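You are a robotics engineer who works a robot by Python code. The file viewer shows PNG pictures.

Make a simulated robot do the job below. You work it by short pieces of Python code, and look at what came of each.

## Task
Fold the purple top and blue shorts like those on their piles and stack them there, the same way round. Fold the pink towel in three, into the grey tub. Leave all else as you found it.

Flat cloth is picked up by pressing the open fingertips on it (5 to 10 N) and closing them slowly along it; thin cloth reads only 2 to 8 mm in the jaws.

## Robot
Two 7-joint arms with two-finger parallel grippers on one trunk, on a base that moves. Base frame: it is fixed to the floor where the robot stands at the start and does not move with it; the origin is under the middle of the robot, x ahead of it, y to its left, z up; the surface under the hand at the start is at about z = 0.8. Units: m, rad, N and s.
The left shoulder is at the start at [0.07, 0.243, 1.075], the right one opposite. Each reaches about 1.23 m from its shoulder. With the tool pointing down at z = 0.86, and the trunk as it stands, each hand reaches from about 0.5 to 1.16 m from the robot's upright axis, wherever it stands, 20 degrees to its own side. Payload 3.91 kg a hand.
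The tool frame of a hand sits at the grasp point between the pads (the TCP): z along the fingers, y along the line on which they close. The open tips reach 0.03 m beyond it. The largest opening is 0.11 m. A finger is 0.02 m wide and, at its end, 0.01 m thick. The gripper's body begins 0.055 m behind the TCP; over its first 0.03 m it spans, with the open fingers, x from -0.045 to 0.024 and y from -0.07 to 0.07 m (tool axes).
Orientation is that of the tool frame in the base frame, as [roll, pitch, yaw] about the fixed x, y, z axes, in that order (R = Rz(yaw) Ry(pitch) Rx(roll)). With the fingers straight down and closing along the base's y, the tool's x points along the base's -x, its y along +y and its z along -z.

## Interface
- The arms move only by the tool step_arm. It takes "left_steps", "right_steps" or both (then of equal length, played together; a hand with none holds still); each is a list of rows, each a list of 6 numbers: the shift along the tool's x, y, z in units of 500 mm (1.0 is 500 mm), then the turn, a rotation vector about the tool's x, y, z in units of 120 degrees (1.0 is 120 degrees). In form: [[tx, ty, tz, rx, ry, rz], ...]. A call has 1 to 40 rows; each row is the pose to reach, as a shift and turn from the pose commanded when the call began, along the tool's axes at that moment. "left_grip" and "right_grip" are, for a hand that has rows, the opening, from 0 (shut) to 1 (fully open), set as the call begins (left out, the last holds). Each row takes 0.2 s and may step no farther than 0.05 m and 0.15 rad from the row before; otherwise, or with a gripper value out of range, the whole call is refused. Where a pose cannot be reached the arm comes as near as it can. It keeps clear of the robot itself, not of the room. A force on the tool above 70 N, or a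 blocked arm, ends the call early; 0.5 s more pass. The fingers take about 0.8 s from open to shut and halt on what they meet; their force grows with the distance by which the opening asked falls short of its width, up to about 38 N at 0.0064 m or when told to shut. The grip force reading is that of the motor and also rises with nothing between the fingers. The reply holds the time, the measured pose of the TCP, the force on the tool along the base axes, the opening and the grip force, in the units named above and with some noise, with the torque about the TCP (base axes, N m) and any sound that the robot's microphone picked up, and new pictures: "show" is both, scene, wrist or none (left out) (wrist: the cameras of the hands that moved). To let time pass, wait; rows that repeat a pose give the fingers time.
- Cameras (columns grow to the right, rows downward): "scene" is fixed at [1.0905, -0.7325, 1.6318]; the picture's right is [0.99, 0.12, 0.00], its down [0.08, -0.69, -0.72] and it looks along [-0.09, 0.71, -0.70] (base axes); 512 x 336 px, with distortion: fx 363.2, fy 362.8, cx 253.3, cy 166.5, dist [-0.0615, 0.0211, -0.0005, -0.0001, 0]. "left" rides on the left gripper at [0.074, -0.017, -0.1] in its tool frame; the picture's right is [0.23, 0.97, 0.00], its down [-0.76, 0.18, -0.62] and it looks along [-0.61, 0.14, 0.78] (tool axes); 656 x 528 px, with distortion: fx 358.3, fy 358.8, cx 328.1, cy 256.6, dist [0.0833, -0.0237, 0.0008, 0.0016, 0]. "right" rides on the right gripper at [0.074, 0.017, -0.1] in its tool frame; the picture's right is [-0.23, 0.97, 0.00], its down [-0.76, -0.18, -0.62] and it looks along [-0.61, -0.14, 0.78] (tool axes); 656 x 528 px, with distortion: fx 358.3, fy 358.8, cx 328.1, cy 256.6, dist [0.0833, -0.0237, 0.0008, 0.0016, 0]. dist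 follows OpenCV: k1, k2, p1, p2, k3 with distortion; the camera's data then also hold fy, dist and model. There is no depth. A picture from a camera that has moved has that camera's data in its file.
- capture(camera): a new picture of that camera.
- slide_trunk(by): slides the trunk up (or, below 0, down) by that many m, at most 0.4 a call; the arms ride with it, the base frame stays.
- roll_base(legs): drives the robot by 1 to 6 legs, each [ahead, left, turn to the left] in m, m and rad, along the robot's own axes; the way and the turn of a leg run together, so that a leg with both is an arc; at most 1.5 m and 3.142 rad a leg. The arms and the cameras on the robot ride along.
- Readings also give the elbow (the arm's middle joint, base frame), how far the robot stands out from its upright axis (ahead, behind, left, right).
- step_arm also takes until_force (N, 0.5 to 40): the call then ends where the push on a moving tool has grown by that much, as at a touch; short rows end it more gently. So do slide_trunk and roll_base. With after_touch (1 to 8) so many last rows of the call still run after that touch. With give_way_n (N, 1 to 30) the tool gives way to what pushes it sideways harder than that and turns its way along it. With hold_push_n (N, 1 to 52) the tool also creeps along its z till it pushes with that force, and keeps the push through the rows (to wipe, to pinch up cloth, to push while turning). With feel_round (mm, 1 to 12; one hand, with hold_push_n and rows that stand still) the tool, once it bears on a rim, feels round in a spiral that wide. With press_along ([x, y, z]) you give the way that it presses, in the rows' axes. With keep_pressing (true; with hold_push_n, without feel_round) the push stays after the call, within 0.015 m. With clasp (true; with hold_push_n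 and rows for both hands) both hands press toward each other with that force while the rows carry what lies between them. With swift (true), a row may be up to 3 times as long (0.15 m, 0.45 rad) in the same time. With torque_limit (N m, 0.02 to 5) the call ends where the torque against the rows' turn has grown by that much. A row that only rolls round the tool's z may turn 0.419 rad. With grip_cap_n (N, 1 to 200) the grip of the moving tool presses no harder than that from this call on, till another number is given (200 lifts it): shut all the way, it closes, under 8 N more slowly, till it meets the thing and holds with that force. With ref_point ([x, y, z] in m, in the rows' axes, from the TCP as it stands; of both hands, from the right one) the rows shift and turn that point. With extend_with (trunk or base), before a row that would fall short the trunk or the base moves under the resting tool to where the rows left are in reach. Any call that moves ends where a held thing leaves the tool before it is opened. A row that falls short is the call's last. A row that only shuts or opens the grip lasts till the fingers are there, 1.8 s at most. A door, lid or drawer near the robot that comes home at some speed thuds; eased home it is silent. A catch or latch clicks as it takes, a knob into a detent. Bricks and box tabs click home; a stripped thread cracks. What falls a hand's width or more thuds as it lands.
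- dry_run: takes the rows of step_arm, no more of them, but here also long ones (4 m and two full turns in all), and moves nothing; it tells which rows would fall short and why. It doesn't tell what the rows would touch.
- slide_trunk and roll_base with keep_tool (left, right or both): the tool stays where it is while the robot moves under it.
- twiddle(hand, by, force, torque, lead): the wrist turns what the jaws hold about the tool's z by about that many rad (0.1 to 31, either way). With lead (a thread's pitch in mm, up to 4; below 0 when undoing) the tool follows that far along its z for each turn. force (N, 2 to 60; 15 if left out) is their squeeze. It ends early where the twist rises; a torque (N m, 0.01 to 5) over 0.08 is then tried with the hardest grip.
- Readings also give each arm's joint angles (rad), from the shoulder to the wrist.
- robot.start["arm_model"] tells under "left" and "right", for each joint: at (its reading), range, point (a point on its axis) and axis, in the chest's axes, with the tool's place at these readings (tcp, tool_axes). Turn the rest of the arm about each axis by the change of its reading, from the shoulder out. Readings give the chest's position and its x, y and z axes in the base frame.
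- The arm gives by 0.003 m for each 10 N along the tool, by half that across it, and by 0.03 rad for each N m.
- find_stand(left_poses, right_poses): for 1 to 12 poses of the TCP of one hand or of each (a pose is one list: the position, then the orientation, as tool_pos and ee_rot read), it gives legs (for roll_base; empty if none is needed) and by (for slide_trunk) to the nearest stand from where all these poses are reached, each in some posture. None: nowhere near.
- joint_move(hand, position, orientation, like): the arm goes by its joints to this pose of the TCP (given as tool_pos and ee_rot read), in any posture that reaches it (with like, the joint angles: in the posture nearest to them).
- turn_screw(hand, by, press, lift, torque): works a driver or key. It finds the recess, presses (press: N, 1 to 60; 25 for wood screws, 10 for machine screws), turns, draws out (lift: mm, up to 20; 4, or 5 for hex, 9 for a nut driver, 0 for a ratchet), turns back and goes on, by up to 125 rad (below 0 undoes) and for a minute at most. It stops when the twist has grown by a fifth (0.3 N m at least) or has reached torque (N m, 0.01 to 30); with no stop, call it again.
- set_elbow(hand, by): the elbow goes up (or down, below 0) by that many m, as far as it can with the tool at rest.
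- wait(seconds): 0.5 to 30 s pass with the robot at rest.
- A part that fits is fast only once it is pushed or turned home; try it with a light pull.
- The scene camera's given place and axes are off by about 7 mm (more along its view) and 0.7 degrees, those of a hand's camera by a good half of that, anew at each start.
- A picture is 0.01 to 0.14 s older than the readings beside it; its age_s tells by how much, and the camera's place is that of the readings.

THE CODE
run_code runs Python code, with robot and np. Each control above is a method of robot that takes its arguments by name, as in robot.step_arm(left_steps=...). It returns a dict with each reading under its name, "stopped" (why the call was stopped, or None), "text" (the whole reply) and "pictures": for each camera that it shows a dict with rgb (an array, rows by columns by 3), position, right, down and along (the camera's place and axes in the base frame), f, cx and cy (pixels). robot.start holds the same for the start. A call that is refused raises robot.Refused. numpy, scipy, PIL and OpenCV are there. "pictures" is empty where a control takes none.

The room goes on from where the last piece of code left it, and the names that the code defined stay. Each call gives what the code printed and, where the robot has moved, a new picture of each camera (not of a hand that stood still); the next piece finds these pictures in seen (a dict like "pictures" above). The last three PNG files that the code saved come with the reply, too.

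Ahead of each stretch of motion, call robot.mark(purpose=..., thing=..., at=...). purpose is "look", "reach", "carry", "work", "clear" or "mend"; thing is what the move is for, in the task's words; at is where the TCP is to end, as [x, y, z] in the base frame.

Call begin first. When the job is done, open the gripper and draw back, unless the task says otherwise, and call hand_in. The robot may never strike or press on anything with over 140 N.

Request:
begin()

```text
The code runs in /workdir/runs/start0.
t: 0.0
left_tool_pos: [0.8063, 0.3694, 1.0029]
left_ee_rot: [-3.142, -0.002, -3.142]
left_contact_force: [0.0, 0.0, 0.0]
left_ft_torque: [0.0, 0.0, 0.0]
left_grip_width: 0.11
left_finger_force: 0.0
left_joint angles: [1.735, 0.972, -1.56, 1.688, 1.676, -1.7, 0.723]
left_elbow: [0.4, 0.669, 1.13]
right_tool_pos: [0.7592, -0.368, 0.935]
right_ee_rot: [3.142, -0.002, -3.142]
right_contact_force: [0.0, 0.0, 0.0]
right_ft_torque: [0.0, 0.0, 0.0]
right_grip_width: 0.11
right_finger_force: 0.1
right_joint angles: [1.518, 1.044, -1.395, 1.833, -1.567, 1.7, -2.356]
right_elbow: [0.373, -0.692, 1.066]
trunk travel left (down, up): [-0.52, 0.42]
robot x, y, heading: [0.0003, 0.0016, -0.002]
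stands out: [0.87, 0.27, 0.75, 0.78]
chest position: [0.0101, -0.0001, 1.0741]
chest axes: [[1.0, 0.0, -0.0094], [0.0, 1.0, 0.0001], [0.0094, -0.0001, 1.0]]
at 0 s; pictures: scene, right, left
```

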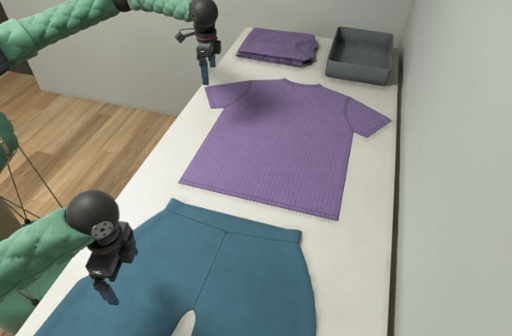

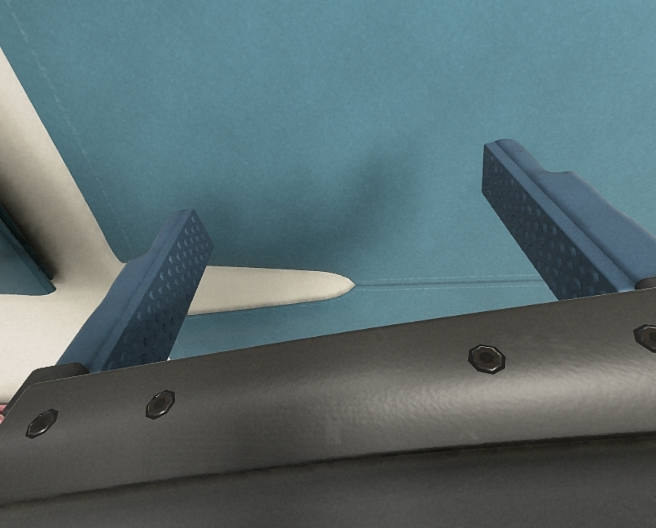

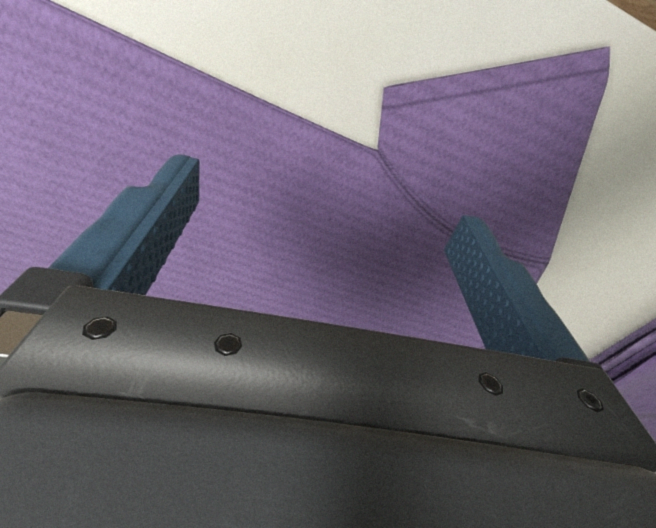

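```python
import os
print(robot.start.keys())
for k,v in robot.start.items():
    if k not in('pictures','text'): print(k,v)
for c,p in robot.start['pictures'].items():
    print(c,{k:(v if k!='rgb' else v.shape) for k,v in p.items()})
from PIL import Image
im=Image.fromarray(robot.start['pictures']['scene']['rgb'])
im.resize((1536,1008),Image.LANCZOS).save('s0.png')
print(os.listdir('.'))
print([m for m in dir(robot) if not m.startswith('_')])
```

```text
dict_keys(['stopped', 'text', 't', 'left_tool_pos', 'left_ee_rot', 'left_contact_force', 'left_ft_torque', 'left_grip_width', 'left_finger_force', 'left_joint angles', 'left_elbow', 'right_tool_pos', 'right_ee_rot', 'right_contact_force', 'right_ft_torque', 'right_grip_width', 'right_finger_force', 'right_joint angles', 'right_elbow', 'trunk travel left (down, up)', 'robot x, y, heading', 'stands out', 'chest position', 'chest axes', 'pictures', 'arm_model'])
stopped None
t 0.0
left_tool_pos [0.8063, 0.3694, 1.0029]
left_ee_rot [-3.142, -0.002, -3.142]
left_contact_force [0.0, 0.0, 0.0]
left_ft_torque [0.0, 0.0, 0.0]
left_grip_width 0.11
left_finger_force 0.0
left_joint angles [1.735, 0.972, -1.56, 1.688, 1.676, -1.7, 0.723]
left_elbow [0.4, 0.669, 1.13]
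right_tool_pos [0.7592, -0.368, 0.935]
right_ee_rot [3.142, -0.002, -3.142]
right_contact_force [0.0, 0.0, 0.0]
right_ft_torque [0.0, 0.0, 0.0]
right_grip_width 0.11
right_finger_force 0.1
right_joint angles [1.518, 1.044, -1.395, 1.833, -1.567, 1.7, -2.356]
right_elbow [0.373, -0.692, 1.066]
trunk travel left (down, up) [-0.52, 0.42]
robot x, y, heading [0.0003, 0.0016, -0.002]
stands out [0.87, 0.27, 0.75, 0.78]
chest position [0.0101, -0.0001, 1.0741]
chest axes [[1.0, 0.0, -0.0094], [0.0, 1.0, 0.0001], [0.0094, -0.0001, 1.0]]
arm_model {'left': {'at': [1.73573, 0.97302, -1.56067, 1.68791, 1.67517, -1.69995, 0.72239], 'range': [[-1.15192, 2.96706], [-0.40143, 2.56563], [-2.56563, 2.56563], [0.03491, 2.51327], [-2.86234, 2.86234], [-2.00713, 2.00713], [-3.00197, 3.00197]], 'point': [[0.0599, 0.156, 0.0013], [0.0599, 0.2426, 0.0013], [0.1498, 0.3767, 0.0171], [0.3898, 0.6687, 0.0597], [0.5323, 0.592, 0.0865], [0.7841, 0.3695, 0.1343], [0.785, 0.3695, 0.0793]], 'axis': [[0.0, -1.0, 0.0001], [-0.1734, 0.0001, 0.9848], [-0.5543, -0.8266, -0.0975], [0.1817, -0.0058, -0.9833], [-0.7419, 0.6556, -0.141], [-0.6609, -0.7504, -0.0116], [-0.0169, -0.0006, 0.9999]], 'slides': [False, False, False, False, False, False, False], 'tcp': [0.7873, 0.3696, -0.0556], 'tool_axes': [[-0.9999, -0.0003, -0.0169], [-0.0003, 1.0, 0.0006], [0.0169, 0.0006, -0.9999]]}, 'right': {'at': [1.51913, 1.04458, -1.39399, 1.83277, -1.568, 1.69995, -2.35567], 'range': [[-1.15192, 2.96706], [-0.40143, 2.56563], [-2.56563, 2.56563], [0.03491, 2.51327], [-2.86234, 2.86234], [-2.00713, 2.00713], [-3.00197, 3.00197]], 'point': [[0.0599, -0.1557, 0.0013], [0.0599, -0.2424, 0.0013], [0.1413, -0.3827, -0.0021], [0.3631, -0.6916, -0.0049], [0.501, -0.6058, 0.0181], [0.7381, -0.3676, 0.0658], [0.7391, -0.3677, 0.0108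]], 'axis': [[0.0, -1.0, 0.0001], [-0.0423, -0.0001, -0.9991], [0.5019, -0.8647, -0.0211], [-0.1103, -0.0882, 0.99], [0.6986, 0.7016, 0.1404], [-0.7073, 0.7068, -0.013], [0.0174, -0.001, -0.9998]], 'slides': [False, False, False, False, False, False, False], 'tcp': [0.7414, -0.3678, -0.1242], 'tool_axes': [[-0.9998, 0.0002, -0.0174], [0.0002, 1.0, -0.001], [0.0174, -0.001, -0.9998]]}}
scene {'position': array([ 1.0905, -0.7325,  1.6318]), 'right': array([0.9928, 0.1196, 0.    ]), 'down': array([ 0.0834, -0.6921, -0.7169]), 'along': array([-0.0858,  0.7118, -0.6971]), 'f': 363.2, 'cx': 253.3, 'cy': 166.5, 'fy': 362.8, 'dist': array([-0.0615,  0.0211, -0.0005, -0.0001,  0.    ]), 'model': 'radial', 'age_s': 0.032, 'rgb': (336, 512, 3)}
right {'position': array([ 0.6866, -0.351 ,  1.0353]), 'right': array([ 2.270e-01,  9.739e-01, -1.000e-04]), 'down': array([ 0.7625, -0.1777,  0.622 ]), 'along': array([ 0.6059, -0.1413, -0.7829]), 'f': 358.3, 'cx': 328.1, 'cy': 256.6, 'fy': 358.8, 'dist': array([ 0.0833, -0.0237,  0.0008,  0.0016,  0.    ]), 'model': 'radial', 'age_s': 0.048, 'rgb': (528, 656, 3)}
left {'position': array([0.7333, 0.3519, 1.1046]), 'right': array([-0.2279,  0.9737,  0.0022]), 'down': array([0.7626, 0.1771, 0.6222]), 'along': array([ 0.6054,  0.1434, -0.7829]), 'f': 358.3, 'cx': 328.1, 'cy': 256.6, 'fy': 358.8, 'dist': array([ 0.0833, -0.0237,  0.0008,  0.0016,  0.    ]), 'model': 'radial', 'age_s': 0.045, 'rgb': (528, 656, 3)}
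['now.json', '.link', 's0.png', '.new', '.mark', '.shown', 'printed.txt', 'pics']
['Refused', 'start']
at 0 s; pictures: s0.png
```

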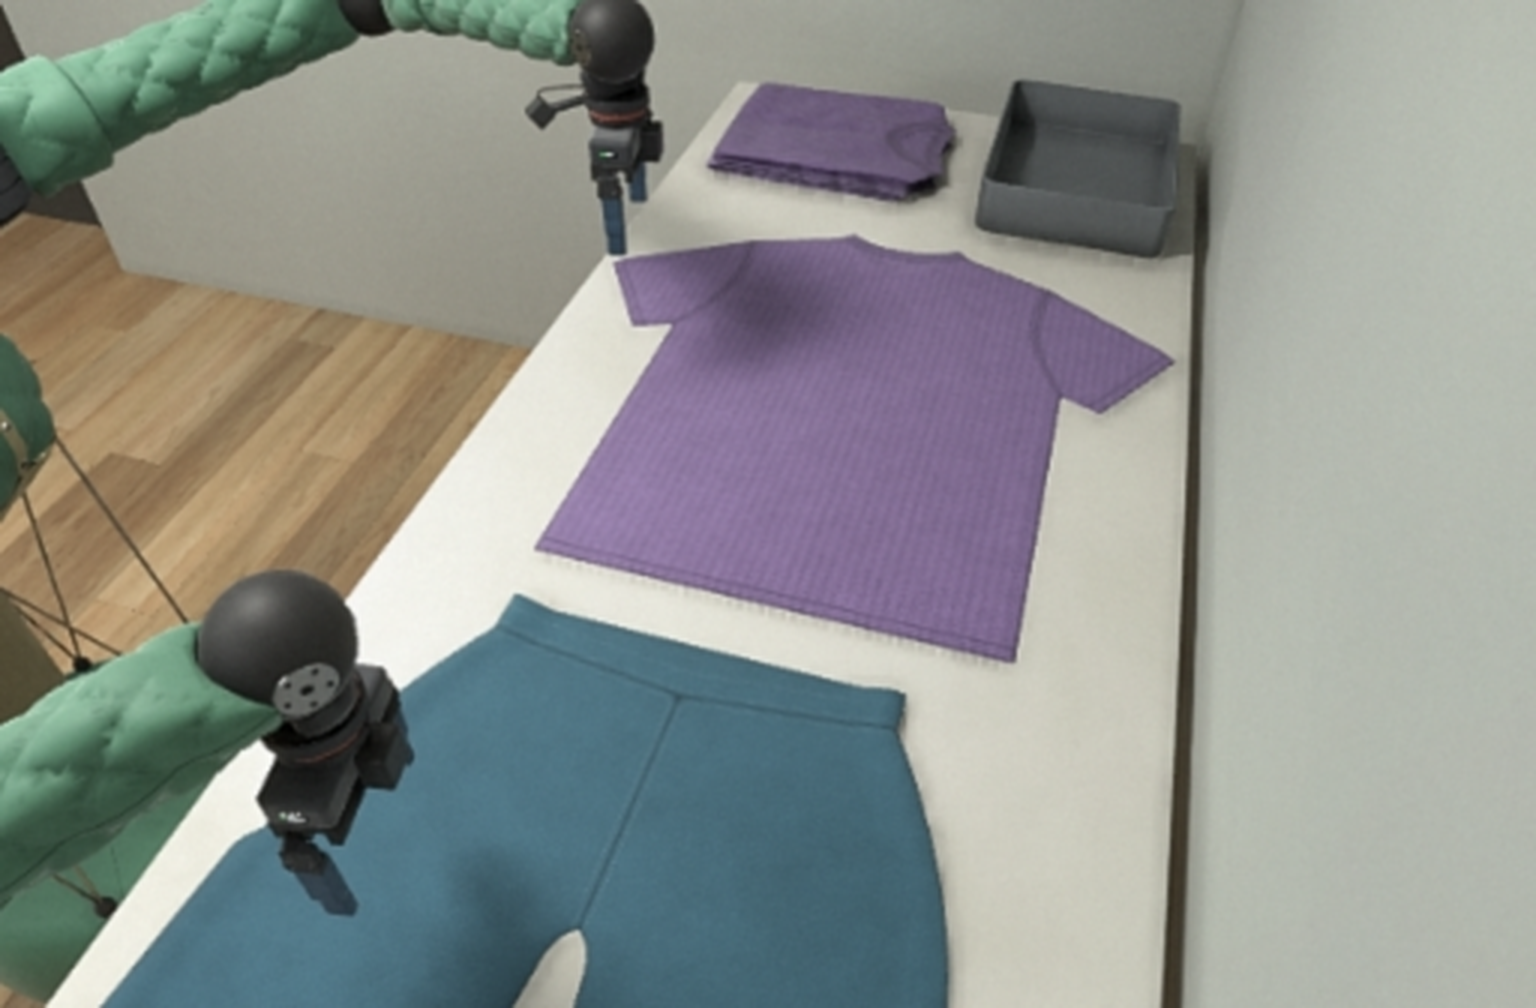

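```python
import cv2, json
from scipy.spatial.transform import Rotation as Rot
def Kof(p): return np.array([[p['f'],0,p['cx']],[0,p.get('fy',p['f']),p['cy']],[0,0,1.]])
def Rof(p): return np.array([p['right'],p['down'],p['along']],float)
def ray(p,u,v):
    n=cv2.undistortPoints(np.array([[[u,v]]],float),Kof(p),np.array(p['dist'],float))[0,0]
    d=Rof(p).T@np.array([n[0],n[1],1.]); return d/np.linalg.norm(d)
def px2w(p,u,v,z=0.8):
    d=ray(p,u,v); o=np.array(p['position'],float); return o+d*(z-o[2])/d[2]
def w2px(p,P):
    P=np.atleast_2d(np.array(P,float)); c=(P-np.array(p['position']))@Rof(p).T
    x=c[:,0]/c[:,2]; y=c[:,1]/c[:,2]; k1,k2,p1,p2,k3=p['dist']; r2=x*x+y*y
    f=1+k1*r2+k2*r2**2+k3*r2**3
    xd=x*f+2*p1*x*y+p2*(r2+2*x*x); yd=y*f+p1*(r2+2*y*y)+2*p2*x*y
    out=np.stack([p['f']*xd+p['cx'],p.get('fy',p['f'])*yd+p['cy']],1)
    out[(c[:,2]<=0.01)|(r2>2.2)]=-1e4
    return out
def ortho(p,xr,yr,z=0.8,res=0.002,grid=0.1,name=None):
    # picture: up = +x, left = +y (as the robot sees it)
    xs=np.arange(xr[1],xr[0],-res); ys=np.arange(yr[1],yr[0],-res)
    X,Y=np.meshgrid(xs,ys,indexing='ij')
    uv=w2px(p,np.stack([X.ravel(),Y.ravel(),np.full(X.size,z)],1)).astype(np.float32)
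    img=cv2.remap(p['rgb'],uv[:,0].reshape(X.shape),uv[:,1].reshape(X.shape),cv2.INTER_CUBIC)
    img=np.ascontiguousarray(img)
    if grid:
        ov=img.copy()
        for gx in np.arange(np.ceil(xr[0]/grid)*grid,xr[1],grid):
            r=int(round((xr[1]-gx)/res)); cv2.line(ov,(0,r),(img.shape[1],r),(255,255,0),1)
        for gy in np.arange(np.ceil(yr[0]/grid)*grid,yr[1],grid):
            c=int(round((yr[1]-gy)/res)); cv2.line(ov,(c,0),(c,img.shape[0]),(255,255,0),1)
        img=cv2.addWeighted(ov,0.3,img,0.7,0)
        for gx in np.arange(np.ceil(xr[0]/grid)*grid,xr[1],grid):
            r=int(round((xr[1]-gx)/res)); cv2.putText(img,'%.2f'%gx,(2,r-2),0,0.4,(255,0,0),1)
        for gy in np.arange(np.ceil(yr[0]/grid)*grid,yr[1],grid):
            c=int(round((yr[1]-gy)/res)); cv2.putText(img,'%.2f'%gy,(c+2,12),0,0.4,(255,0,0),1)
    if name: Image.fromarray(img).save(name)
    return img
def crop(p,box,s,name):
    im=Image.fromarray(p['rgb']).crop(box); im.resize((im.width*s,im.height*s),Image.BICUBIC).save(name)
S0=robot.start['pictures']
ortho(S0['scene'],(0.4,1.45),(-0.8,1.3),res=0.0015,name='o0.png')
crop(S0['scene'],(225,15,405,95),8,'c0.png')
ortho(S0['right'],(0.5,1.45),(-1.4,0.0),res=0.0012,name='o1.png')
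```

```text
at 0 s; pictures: o0.png, c0.png, o1.png
```

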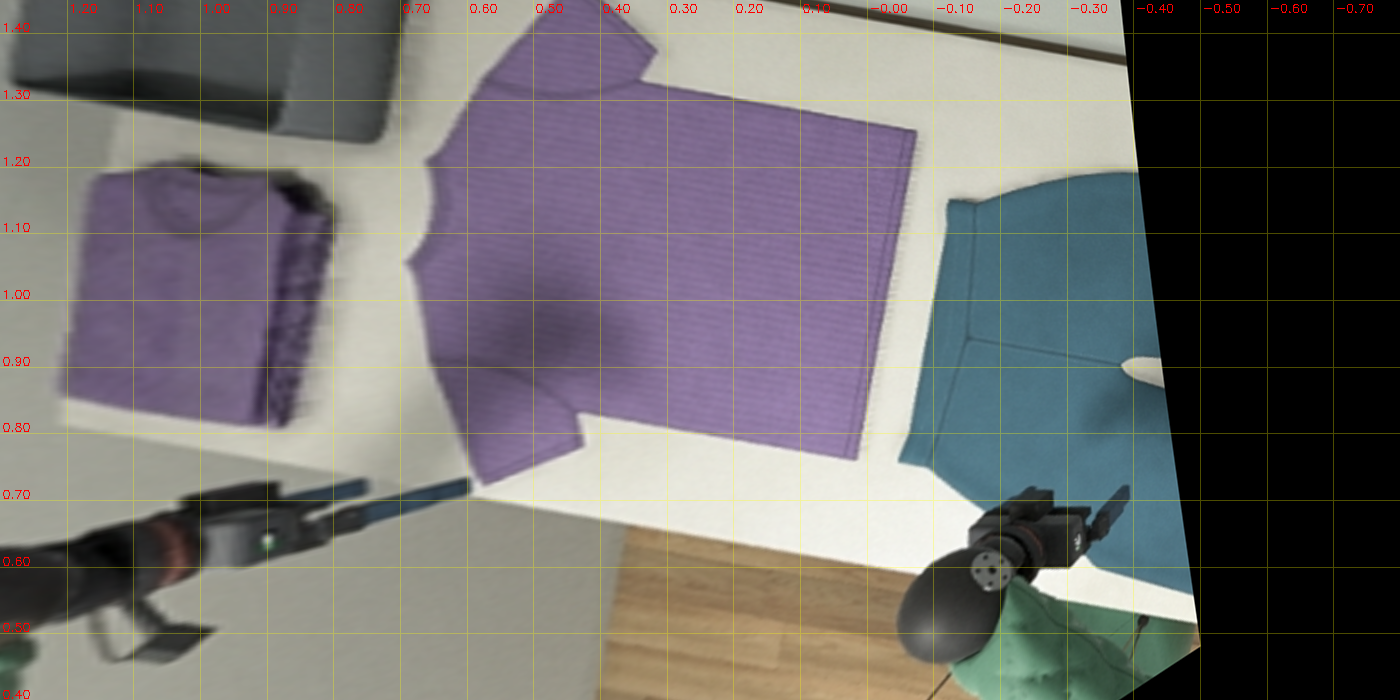

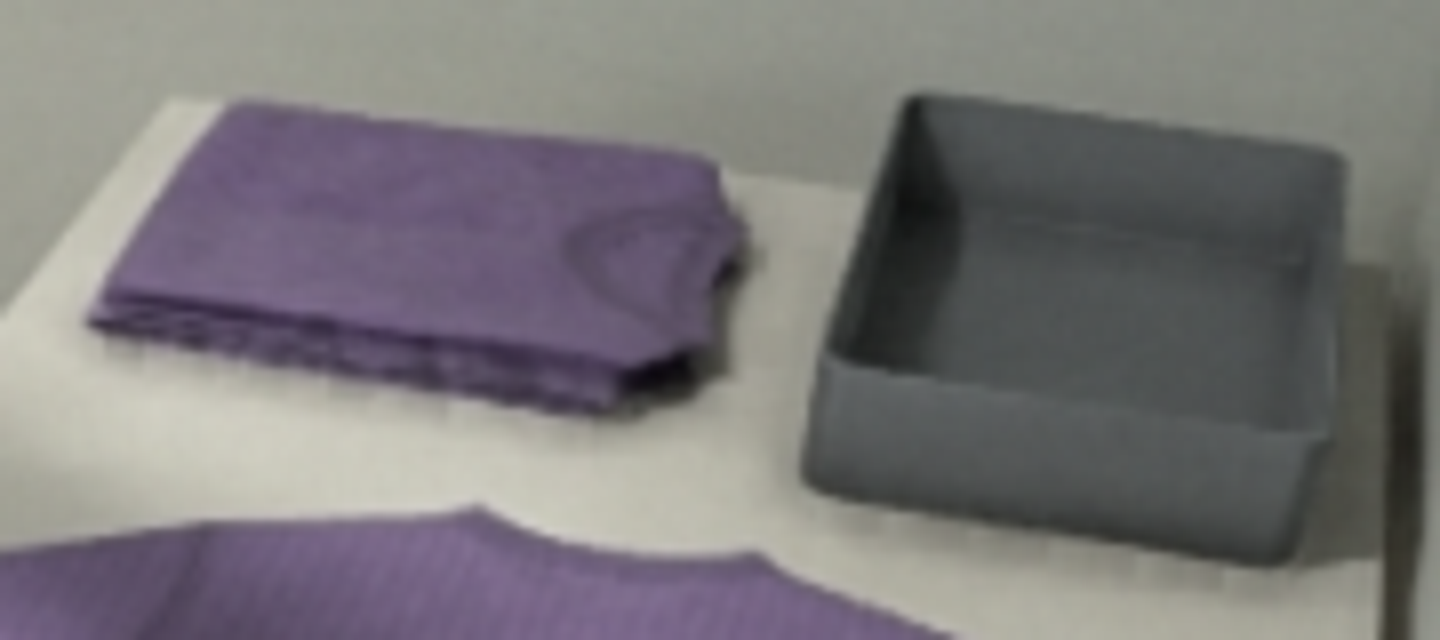

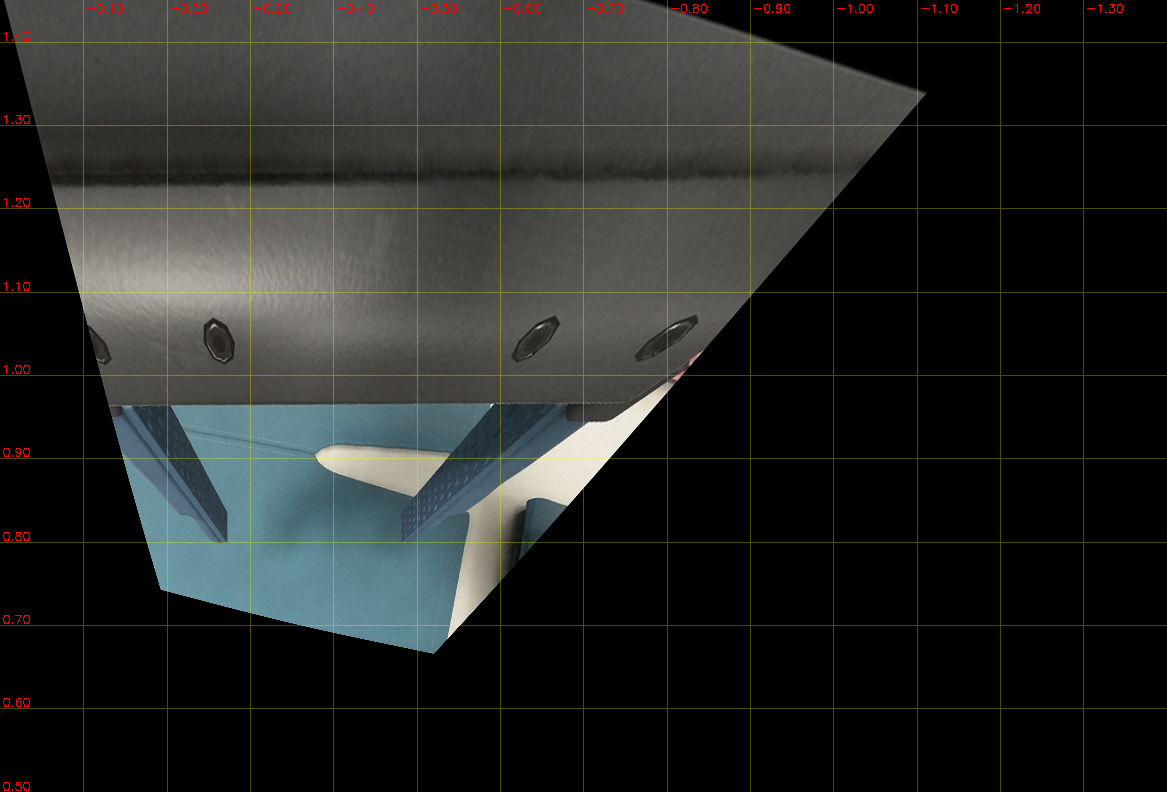

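```python
sc=S0['scene']
def P3(u,v,z=0.8): return px2w(sc,(u+0.5)/3-0.5,(v+0.5)/3-0.5,z)
for n,(u,v,z) in dict(fe1=(738,84,.8),fe2=(530,348,.8),fe3=(355,585,.8),fe4=(48,1005,.8),be1=(1195,150,.8),be2=(1163,1000,.8),le=(980,114,.8),wall1=(125,270,0),wall2=(528,347,0),w3=(100,222,0),w4=(30,215,0)).items():
    print(n,P3(u,v,z).round(3))
a=P3(738,84);b=P3(48,1005); print(np.degrees(np.arctan2(a[0]-b[0],a[1]-b[1])))
a=P3(1195,150);b=P3(1163,1000); print(np.degrees(np.arctan2(a[0]-b[0],a[1]-b[1])))
ortho(S0['left'],(0.6,1.3),(0.0,1.2),res=0.001,name='o1.png')
crop(sc,(0,100,130,336),5,'c0.png')
```

```text
fe1 [0.816 1.199 0.8  ]
fe2 [0.66  0.361 0.8  ]
fe3 [ 0.591 -0.056  0.8  ]
fe4 [ 0.517 -0.494  0.8  ]
be1 [1.609 1.04  0.8  ]
be2 [ 1.354 -0.384  0.8  ]
le [1.253 1.127 0.8  ]
wall1 [-1.003  1.645  0.   ]
wall2 [0.24  1.416 0.   ]
w3 [-1.229  1.89   0.   ]
w4 [-1.476  1.908  0.   ]
9.994549380258878
10.149681337483415
at 0 s; pictures: o1.png, c0.png
```

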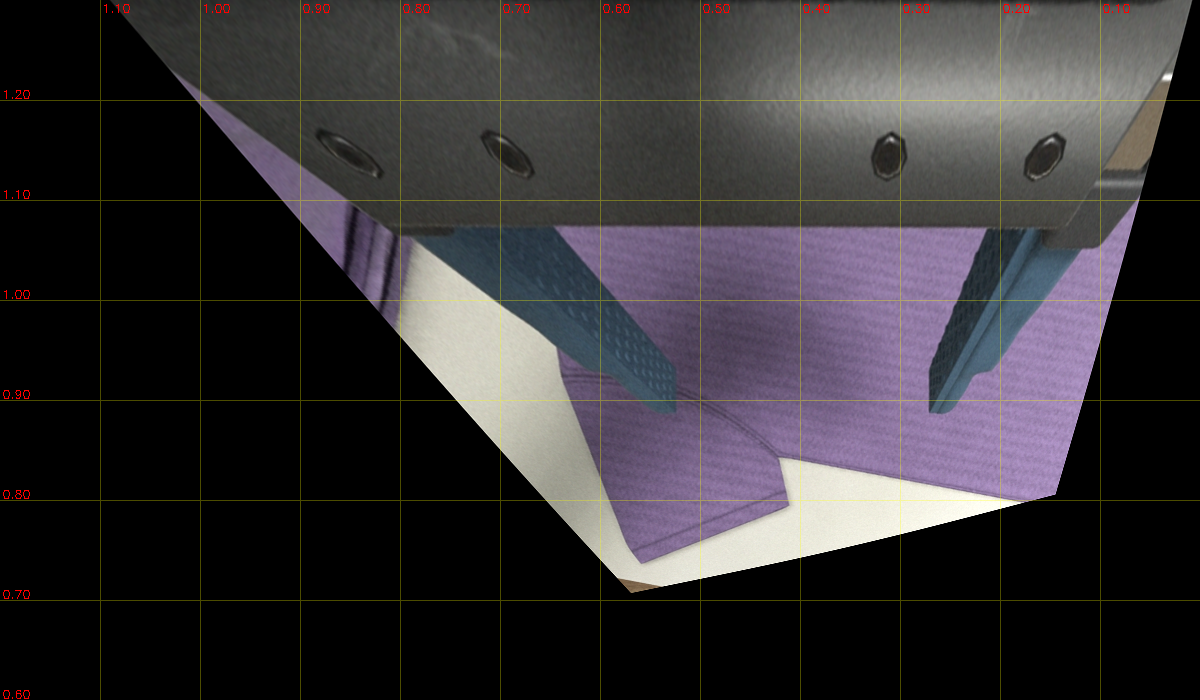

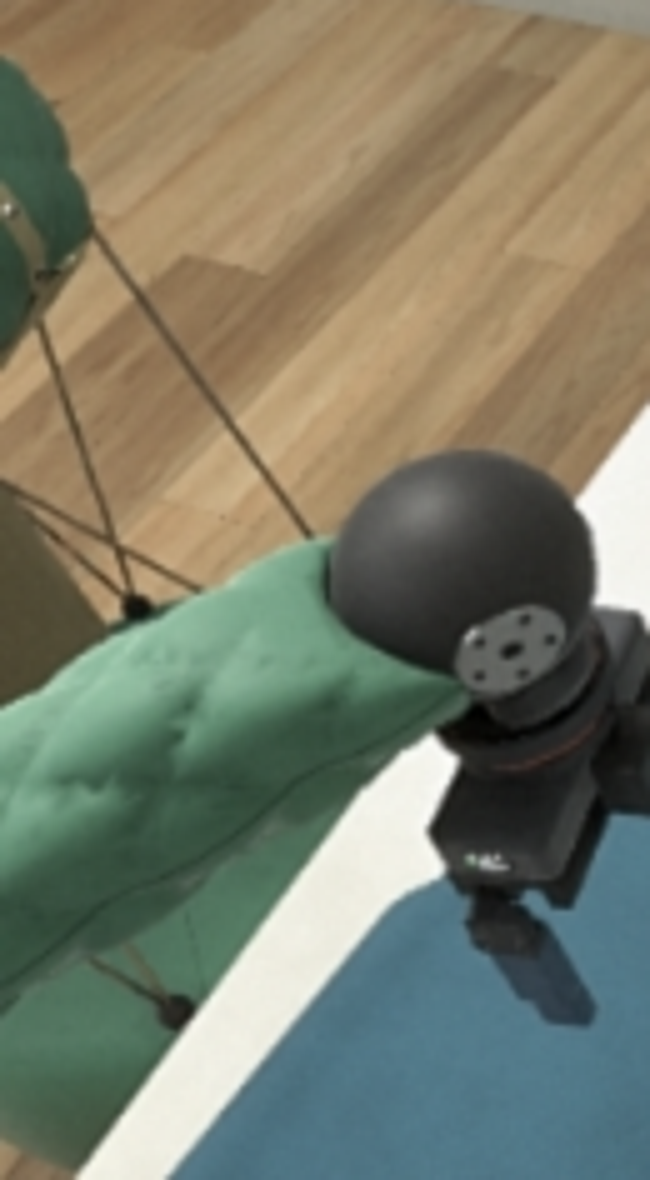

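```python
TH=np.radians(-10.0)
RT=Rot.from_euler('z',TH).as_matrix()
def T2W(p): return RT@np.array(p,float)
def W2T(p): return RT.T@np.array(p,float)
def camT(p):
    q=dict(p)
    for k in('position','right','down','along'): q[k]=W2T(p[k])
    return q
for z in (0.1,0.2,0.3,0.4,0.5):
    print(z,px2w(sc,35,302,z).round(3),px2w(sc,27,221,z).round(3),px2w(sc,16,333,z).round(3),px2w(sc,38,218,z).round(3))
scT=camT(sc)
def Q3(u,v,z=0.8): return px2w(scT,(u+0.5)/3-0.5,(v+0.5)/3-0.5,z)
pts=dict(hemN=(535,548),hemF=(1015,661),pitN=(672,324),slN_lo=(634,325),slN_tip=(614,263),shN=(755,241),neckN=(855,235),neckF=(960,254),shF=(1048,290),slF_tip=(1174,361),slF_lo=(1100,413),pitF=(1060,400),waistN=(517,594),waistF=(905,694),crotch=(578,930))
for n,(u,v) in pts.items(): print(n,Q3(u,v,0.803).round(3))
lT=camT(S0['left'])
for n,(u,v) in dict(pitN=(378,150),slN_lo=(384,87),slN_tip=(609,46)).items(): print('L',n,px2w(lT,u,v,0.803).round(3))
print('R crotch',px2w(camT(S0['right']),354,286,0.803).round(3))
r=robot.dry_run(left_steps=[[-0.8,0,0.34,0,0,0]]); print(r)
```

```text
0.1 [ 0.04  -0.146  0.1  ] [-0.248  0.271  0.1  ] [ 0.032 -0.286  0.1  ] [-0.199  0.298  0.1  ]
0.2 [ 0.109 -0.185  0.2  ] [-0.161  0.206  0.2  ] [ 0.102 -0.315  0.2  ] [-0.115  0.231  0.2  ]
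0.3 [ 0.177 -0.223  0.3  ] [-0.074  0.14   0.3  ] [ 0.171 -0.344  0.3  ] [-0.031  0.163  0.3  ]
0.4 [ 0.246 -0.261  0.4  ] [0.014 0.075 0.4  ] [ 0.24  -0.373  0.4  ] [0.053 0.096 0.4  ]
0.5 [ 0.314 -0.299  0.5  ] [0.101 0.009 0.5  ] [ 0.309 -0.402  0.5  ] [0.137 0.029 0.5  ]
hemN [0.748 0.147 0.803]
hemF [1.249 0.144 0.803]
pitN [0.746 0.568 0.803]
slN_lo [0.699 0.552 0.803]
slN_tip [0.615 0.685 0.803]
shN [0.789 0.799 0.803]
neckN [0.924 0.858 0.803]
neckF [1.079 0.851 0.803]
shF [1.21  0.795 0.803]
slF_tip [1.382 0.679 0.803]
slF_lo [1.299 0.545 0.803]
pitF [1.25  0.556 0.803]
waistN [0.758 0.083 0.803]
waistF [1.156 0.076 0.803]
crotch [ 0.957 -0.22   0.803]
L pitN [0.756 0.562 0.803]
L slN_lo [0.711 0.543 0.803]
L slN_tip [0.629 0.676 0.803]
R crotch [ 0.956 -0.215  0.803]
{'stopped': None, 'text': 'left hand would fall short: row 1 (row 1: the arm is stretched; short by 0.109 m and 0.0 rad; no clear posture reaches the last pose from here; it does with the base 0.2 m ahead and 0.0 to the left; with extend_with the robot looks for a place from which the rows are in reach)', 'left hand would fall short': 'row 1 (row 1: the arm is stretched; short by 0.109 m and 0.0 rad; no clear posture reaches the last pose from here; it does with the base 0.2 m ahead and 0.0 to the left; with extend_with the robot looks for a place from which the rows are in reach)', 'pictures': {}}
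at 0 s; pictures: scene
```

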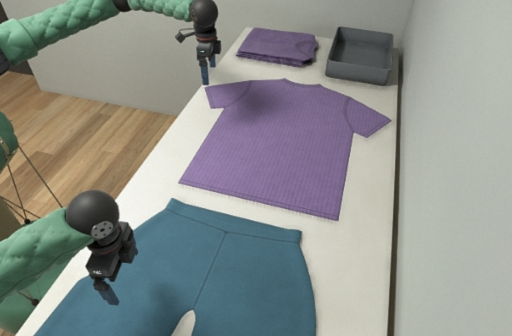

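```python
from scipy.interpolate import PchipInterpolator, CubicSpline
from scipy.spatial.transform import Slerp
R0=np.diag([-1.,1,-1])
def ori(yaw=0,tilt=0,roll=0):
    # table frame; yaw about up, tilt>0: fingers point to the hand's front, roll>0: fingers point to the hand's left
    return Rot.from_euler('z',yaw,degrees=True).as_matrix()@Rot.from_euler('x',roll,degrees=True).as_matrix()@R0@Rot.from_euler('y',-tilt,degrees=True).as_matrix()
ST={'r':robot.start,'cmd':{}}
def meas(h,r=None):
    r=r or ST['r']
    return W2T(r[h+'_tool_pos']), RT.T@Rot.from_euler('xyz',r[h+'_ee_rot']).as_matrix()
def sync(hs=('left','right')):
    for h in hs: ST['cmd'][h]=meas(h)
sync()
def rows_of(h,poses):
    p0,Ra=ST['cmd'][h]
    return [list(map(float,np.r_[Ra.T@(p-p0)/0.5,Rot.from_matrix(Ra.T@R).as_rotvec()/np.radians(120)])) for p,R in poses]
def dense(h,wps,N=400):
    P=[ST['cmd'][h][0]]+[np.array(w[0],float) for w in wps]
    Rs=[ST['cmd'][h][1]]
    for w in wps: Rs.append(w[1] if w[1] is not None else Rs[-1])
    return np.array(P),Rs
def plan(paths,step=0.04,rstep=0.12,n=None,ease=True):
    # paths: {hand:[(pos,R),...]}, all of the same length; smooth curve through the points
    D={h:dense(h,w) for h,w in paths.items()}
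    m=len(next(iter(paths.values())))
    seg=np.zeros(m)
    for h,(P,Rs) in D.items():
        for i in range(m):
            seg[i]=max(seg[i],np.linalg.norm(P[i+1]-P[i])/step,Rot.from_matrix(Rs[i].T@Rs[i+1]).magnitude()/rstep,1e-3)
    t=np.r_[0,np.cumsum(seg)]
    k=n or max(2,int(np.ceil(t[-1]))+(2 if ease else 0))
    while True:
        w=np.ones(k)
        if ease and k>=4: w[0]=w[-1]=0.35; w[1]=w[-2]=0.75
        s=np.cumsum(w)/w.sum()*t[-1]; s[-1]=t[-1]; s=np.minimum(s,t[-1])
        out={};ok=True
        for h,(P,Rs) in D.items():
            pp=PchipInterpolator(t,P)(s); rr=Slerp(t,Rot.from_matrix(np.array(Rs)))(s).as_matrix()
            out[h]=list(zip(pp,rr))
            a=np.vstack([P[0],pp]); 
            if np.linalg.norm(np.diff(a,axis=0),axis=1).max()>0.049: ok=False
            b=[Rs[0]]+list(rr)
            if max(Rot.from_matrix(b[i].T@b[i+1]).magnitude() for i in range(k))>0.147: ok=False
        if ok: return out
        k+=1
def dry(pl):
    r=robot.dry_run(**{h+'_steps':rows_of(h,p) for h,p in pl.items()}); return r['text']
def angles(R):
    z=R[:,2]; y=R[:,1]
    yaw=np.degrees(np.arctan2(-y[0],y[1])); 
    Q=Rot.from_euler('z',-yaw,degrees=True).as_matrix()@R
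    roll=np.degrees(np.arctan2(Q[2,1],Q[1,1]))
    Q=Rot.from_euler('x',-roll,degrees=True).as_matrix()@Q
    return np.round([yaw,np.degrees(np.arctan2(Q[0,2],-Q[2,2])),roll],1)
def rep(r=None):
    r=r or ST['r']
    b=r['robot x, y, heading']
    print('t',r['t'],'stopped',r['stopped'],'base',W2T([b[0],b[1],0])[:2].round(3),round(np.degrees(b[2]-TH),1),'out',r['stands out'],'chest z',r['chest position'][2])
    for h in('left','right'):
        p,R=meas(h,r)
        print(' ',h,p.round(4),angles(R),'F',W2T(r[h+'_contact_force']).round(1),'w',r[h+'_grip_width'],'gf',r[h+'_finger_force'],'elb',W2T(r[h+'_elbow']).round(2),'q',np.round(r[h+'_joint angles'],2))
    for k in r:
        if k not in robot.start and k!='pictures': print('  *',k,r[k])
def run(pl,lg=None,rg=None,quiet=False,**kw):
    n=len(next(iter(pl.values())))
    for i in range(0,n,40):
        a={h+'_steps':rows_of(h,p[i:i+40]) for h,p in pl.items()}
        if lg is not None: a['left_grip']=lg
        if rg is not None: a['right_grip']=rg
        r=robot.step_arm(**a,**kw); ST['r']=r
        for h,p in pl.items():
            pe,Re=p[i:i+40][-1]; pm,Rm=meas(h)
            if r['stopped'] or np.linalg.norm(pe-pm)>0.004 or 'hold_push_n' in kw or Rot.from_matrix(Re.T@Rm).magnitude()>0.02: ST['cmd'][h]=(pm,Rm)
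            else: ST['cmd'][h]=(pe,Re)
        if r['stopped']: break
    if not quiet: rep(r)
    return r
def mark(purpose,thing,at): robot.mark(purpose=purpose,thing=thing,at=[float(x) for x in T2W(at).round(3)])
CAM={'left':(np.array([0.074,-0.017,-0.1]),),'right':(np.array([0.074,0.017,-0.1]),)}
CAMR={}
for h in('left','right'):
    p,R=meas(h,robot.start); c=camT(S0[h]); CAMR[h]=(R.T@(c['position']-p),Rof(c)@R)
def predcam(h,p,R):
    c=dict(S0[h]); c['position']=np.array(p)+R@CAMR[h][0]; M=CAMR[h][1]@R.T
    c['right'],c['down'],c['along']=M; return c
def preview(h,p,R,polys,name):
    c=predcam(h,p,R); img=(S0[h]['rgb']*0.7).astype(np.uint8).copy()
    for poly in polys:
        q=np.array(poly,float); q=np.vstack([np.linspace(q[i],q[(i+1)%len(q)],30) for i in range(len(q))])
        for u,v in w2px(c,q):
            if abs(u)<2000: cv2.circle(img,(int(u),int(v)),2,(255,255,0),-1)
    Image.fromarray(img).save(name)
def box(u0,u1,v0,v1,z): return [(u0,v0,z),(u1,v0,z),(u1,v1,z),(u0,v1,z)]
for n,(u,v) in dict(a=(88,322),b=(612,412)).items(): print(px2w(scT,225+u/8-.5,15+v/8-.5,0.8).round(3))
pL,RL=np.array([0.66,0.93,1.17]),ori(20,0)
pR,RR=np.array([0.47,-0.33,1.27]),ori(0,-12)
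preview('left',pL,RL,[box(0.65,1.0,0.99,1.27,0.85)],'a.png')
preview('right',pR,RR,[box(-0.27,0.45,-0.35,0.35,0.3),box(0.6,1.4,-1.1,1.3,0.8),box(0.62,0.9,-0.8,-0.47,0.85)],'b.png')
pl=plan({'left':[(pL,RL)],'right':[(pR,RR)]}); print(len(pl['left']),dry(pl))
rep()
```

```text
[0.645 1.006 0.8  ]
[0.97 0.99 0.8 ]
15 right hand would fall short: row 15 (row 15: joint 1, 6 at its end (1 is at the shoulder); short by 0.007 m and 0.0 rad; another posture of the arm reaches the last pose; with extend_with the robot looks for a place from which the rows are in reach)
t 0.0 stopped None base [0.    0.002] 9.9 out [0.87, 0.27, 0.75, 0.78] chest z 1.0741
  left [0.7299 0.5038 1.0029] [10.  -0.1  0. ] F [0. 0. 0.] w 0.11 gf 0.0 elb [0.28 0.73 1.13] q [ 1.74  0.97 -1.56  1.69  1.68 -1.7   0.72]
  right [ 0.8116 -0.2306  0.935 ] [10.  -0.1 -0. ] F [0. 0. 0.] w 0.11 gf 0.1 elb [ 0.49 -0.62  1.07] q [ 1.52  1.04 -1.4   1.83 -1.57  1.7  -2.36]
at 0 s; pictures: scene, a.png, b.png
```

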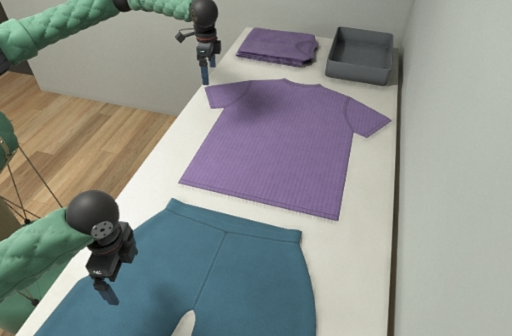

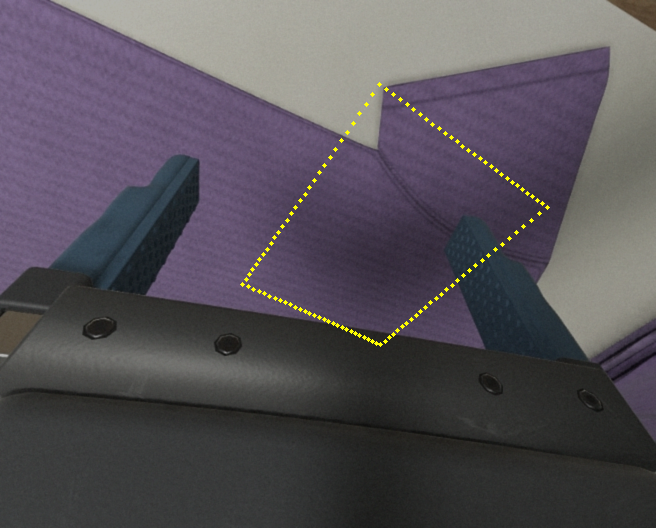

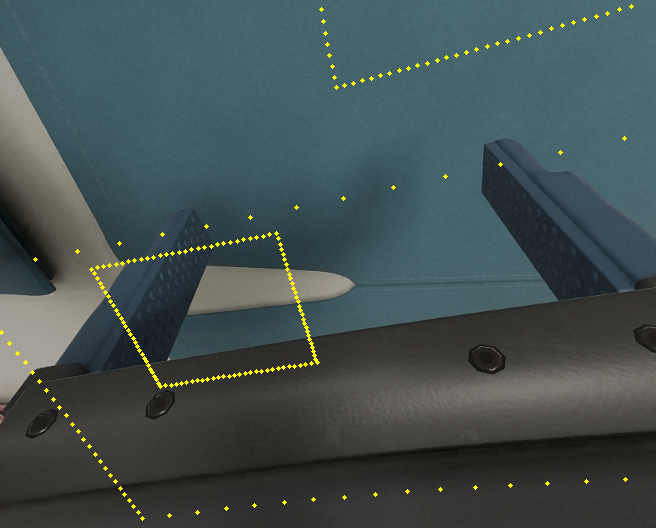

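```python
pL,RL=np.array([0.69,0.98,1.17]),ori(18,0)
pR,RR=np.array([0.54,-0.38,1.24]),ori(0,-6)
pl=plan({'left':[(pL,RL)],'right':[(pR,RR)]}); t=dry(pl); print(t)
if 'fall short' not in t:
    mark('look','piles of tops and shorts',pL)
    r=run(pl)
```

```text
every row is in reach
t 4.8 stopped None base [0.    0.002] 9.9 out [0.91, 0.27, 0.92, 0.85] chest z 1.074
  left [0.6889 0.9811 1.1695] [18.1  0.2  0.1] F [-0.1  0.1  0.1] w 0.11 gf 0.1 elb [0.29 0.71 1.2 ] q [ 1.94  0.9  -1.59  0.56  1.46 -1.9  -0.22]
  right [ 0.5381 -0.3798  1.2415] [ 0.1 -6.  -0.3] F [-0.2  0.2  0.2] w 0.11 gf 0.0 elb [ 0.25 -0.73  1.22] q [ 2.95  1.33 -2.3   2.09 -0.92  2.03 -2.17]
  * left joints allow a turn about the tool's z of [2.618, -3.142]
  * right joints allow a turn about the tool's z of [5.061, -0.698]
at 5 s; pictures: scene, right, left
```

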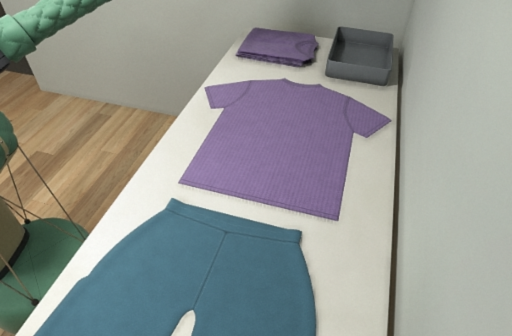

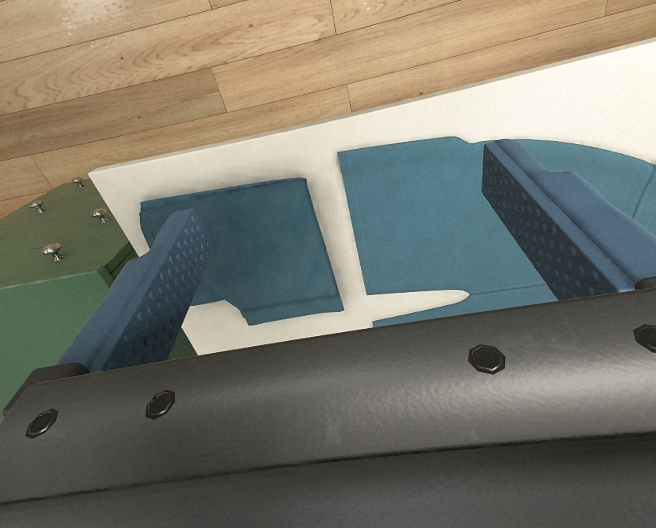

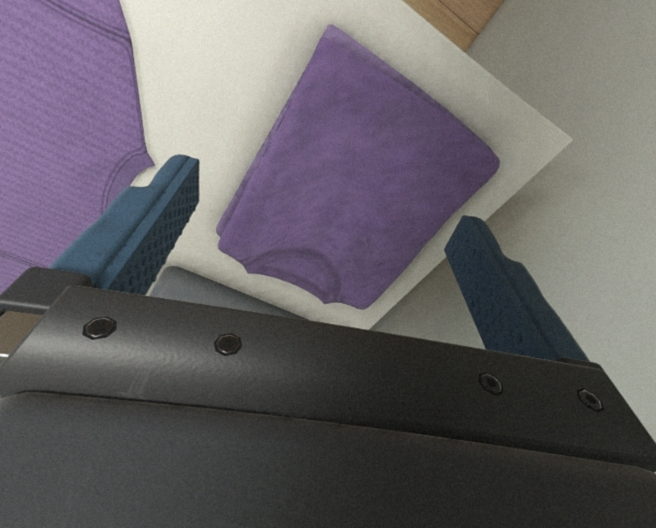

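```python
S1={k:camT(v) for k,v in seen.items()}
ortho(S1['left'],(0.55,1.1),(0.75,1.4),z=0.84,res=0.0007,grid=0.05,name='a.png')
ortho(S1['right'],(0.5,1.05),(-1.0,0.2),z=0.82,res=0.0009,grid=0.05,name='b.png')
crop(S1['right'],(110,150,370,350),5,'c.png')
# triangulate
def tri(obs):
    A=np.zeros((3,3));b=np.zeros(3)
    for p,u,v in obs:
        d=ray(p,u,v);M=np.eye(3)-np.outer(d,d);A+=M;b+=M@p['position']
    X=np.linalg.solve(A,b); return X,[round(float(np.linalg.norm(np.cross(X-p['position'],ray(p,u,v)))),4) for p,u,v in obs]
print('table corner',tri([(S1['left'],572,140),(S1['scene'],245.5,27.5)]))
print('neckN',tri([(S1['left'],154,166),(S1['scene'],284.7,78)]))
print('pile far-left fold corner',tri([(S1['left'],499,163),(S1['scene'],253.5,27.5)]))
print('crotch',tri([(S1['right'],470,295),(S1['scene'],192.3,309.5),(camT(S0['right']),354,286)]))
```

```text
table corner (array([0.61224101, 1.28763183, 0.81976369]), [0.007, 0.007])
neckN (array([0.92702239, 0.85093175, 0.80860777]), [0.0022, 0.0022])
pile far-left fold corner (array([0.67589091, 1.21307418, 0.85677174]), [0.0031, 0.0031])
crotch (array([ 0.95618745, -0.2153629 ,  0.80174213]), [0.0032, 0.0033, 0.0006])
at 5 s; pictures: a.png, b.png, c.png
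```

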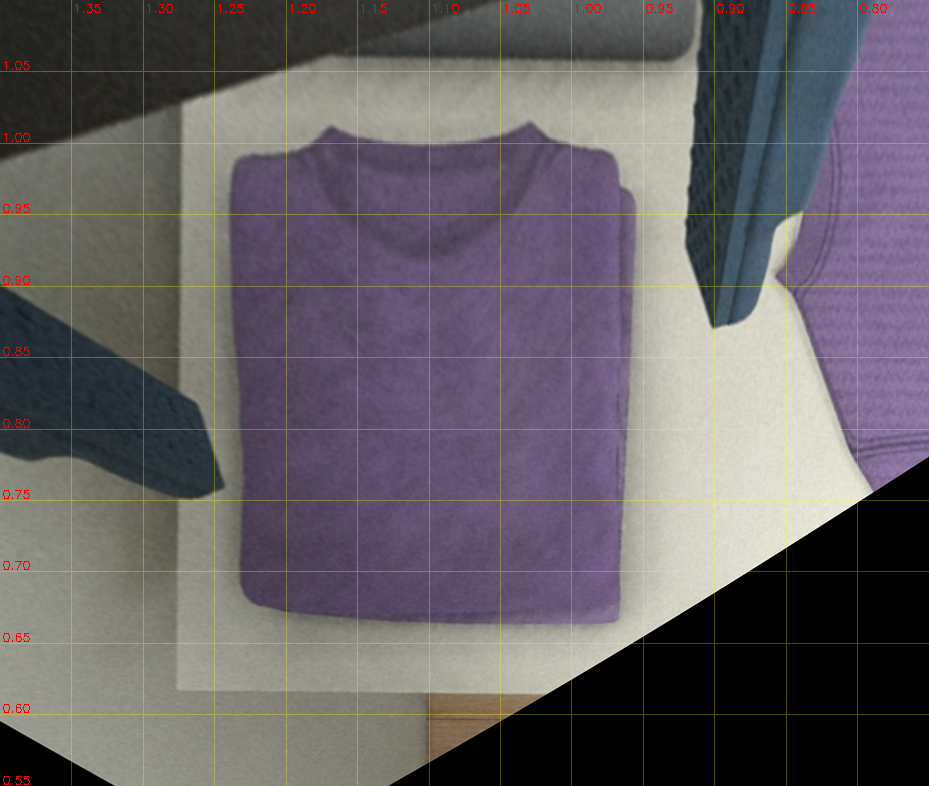

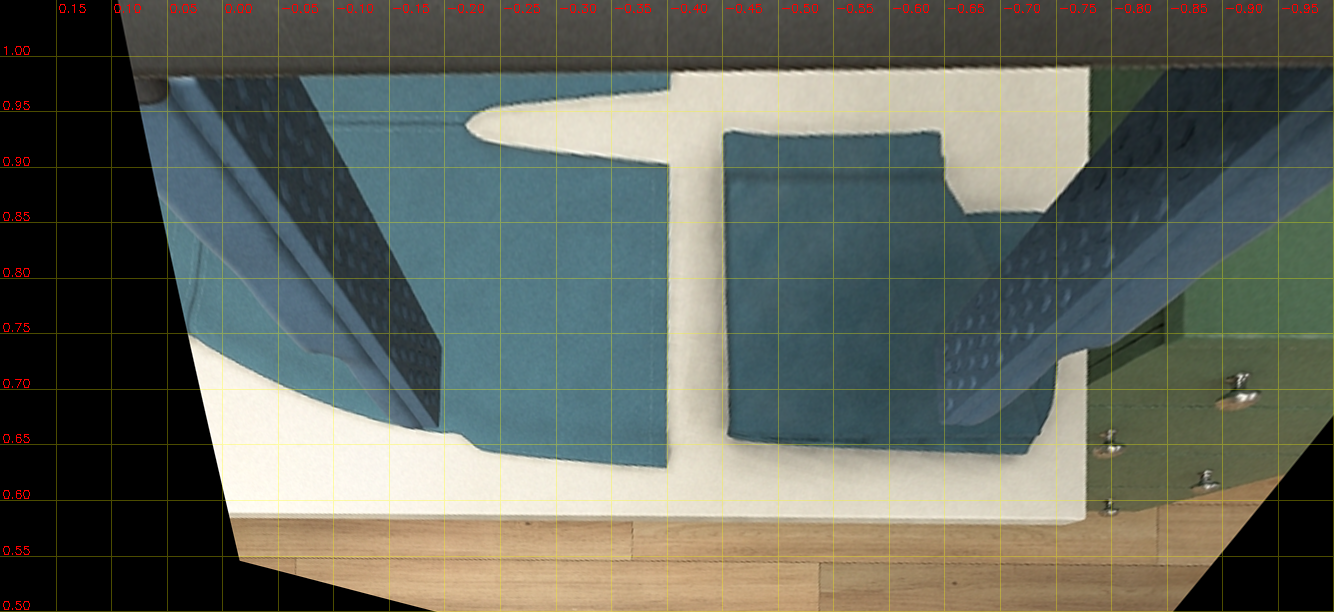

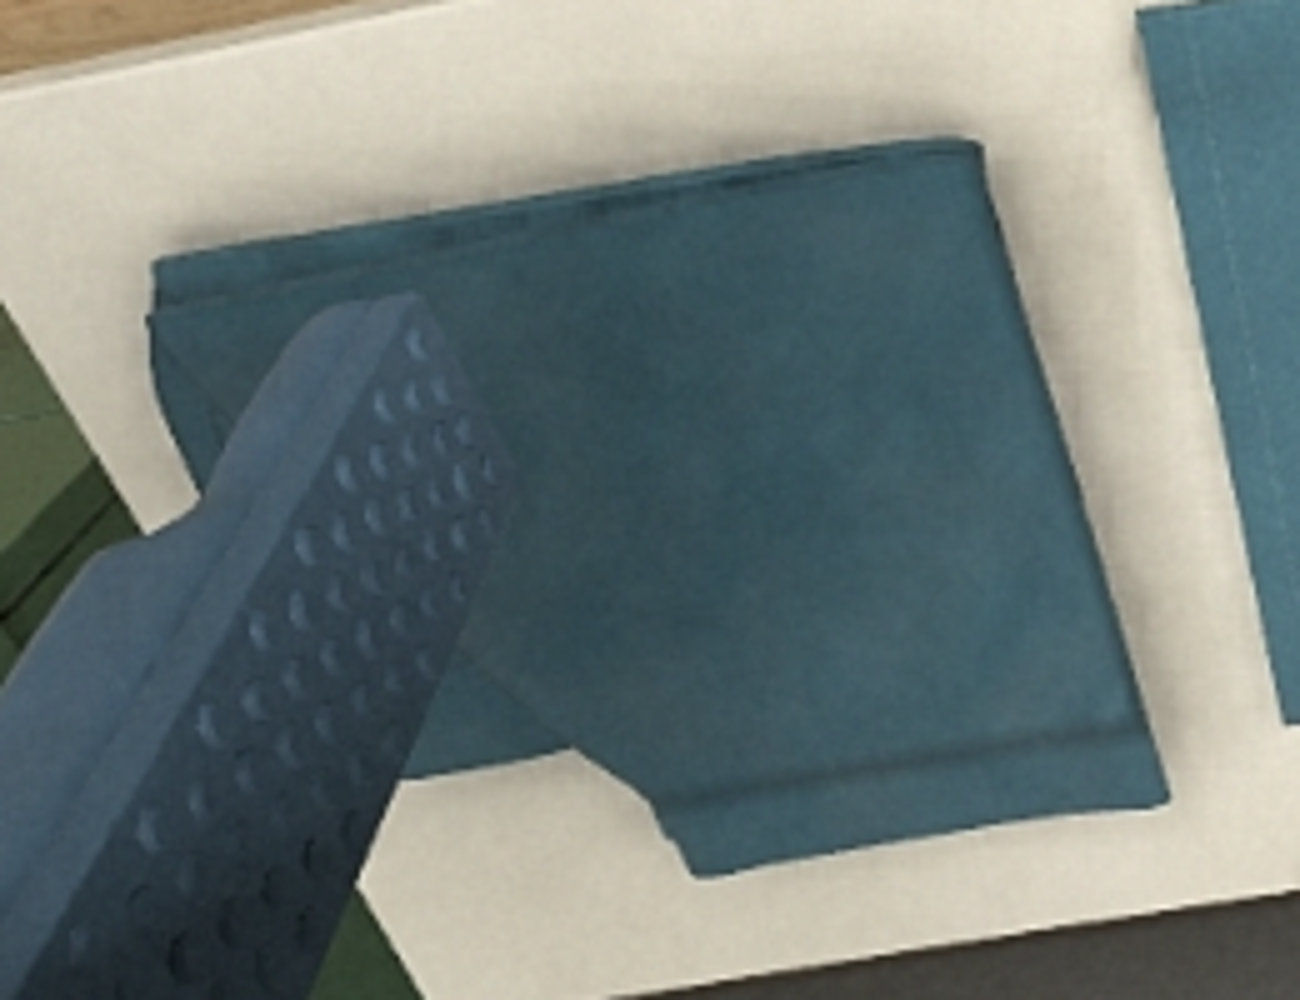

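```python
for z in(0.05,0.2,0.35,0.5):
    print(z,[px2w(S1['right'],u,0,z)[:2].round(2).tolist() for u in(330,450,550,655)])
print(S1['right']['position'])
crop(S1['scene'],(0,130,130,336),5,'a.png')
ortho(S1['scene'],(-0.5,0.7),(-0.6,0.6),z=0.3,res=0.0015,name='b.png')
crop(S1['left'],(190,10,520,330),4,'c.png')
```

```text
0.05 [[0.43, -0.38], [0.51, -0.05], [0.58, 0.22], [0.65, 0.49]]
0.2 [[0.43, -0.38], [0.5, -0.09], [0.57, 0.15], [0.63, 0.39]]
0.35 [[0.44, -0.38], [0.5, -0.12], [0.55, 0.08], [0.61, 0.29]]
0.5 [[0.44, -0.38], [0.5, -0.16], [0.54, 0.02], [0.59, 0.19]]
[ 0.4762488  -0.36230448  1.3487    ]
at 5 s; pictures: a.png, b.png, c.png
```

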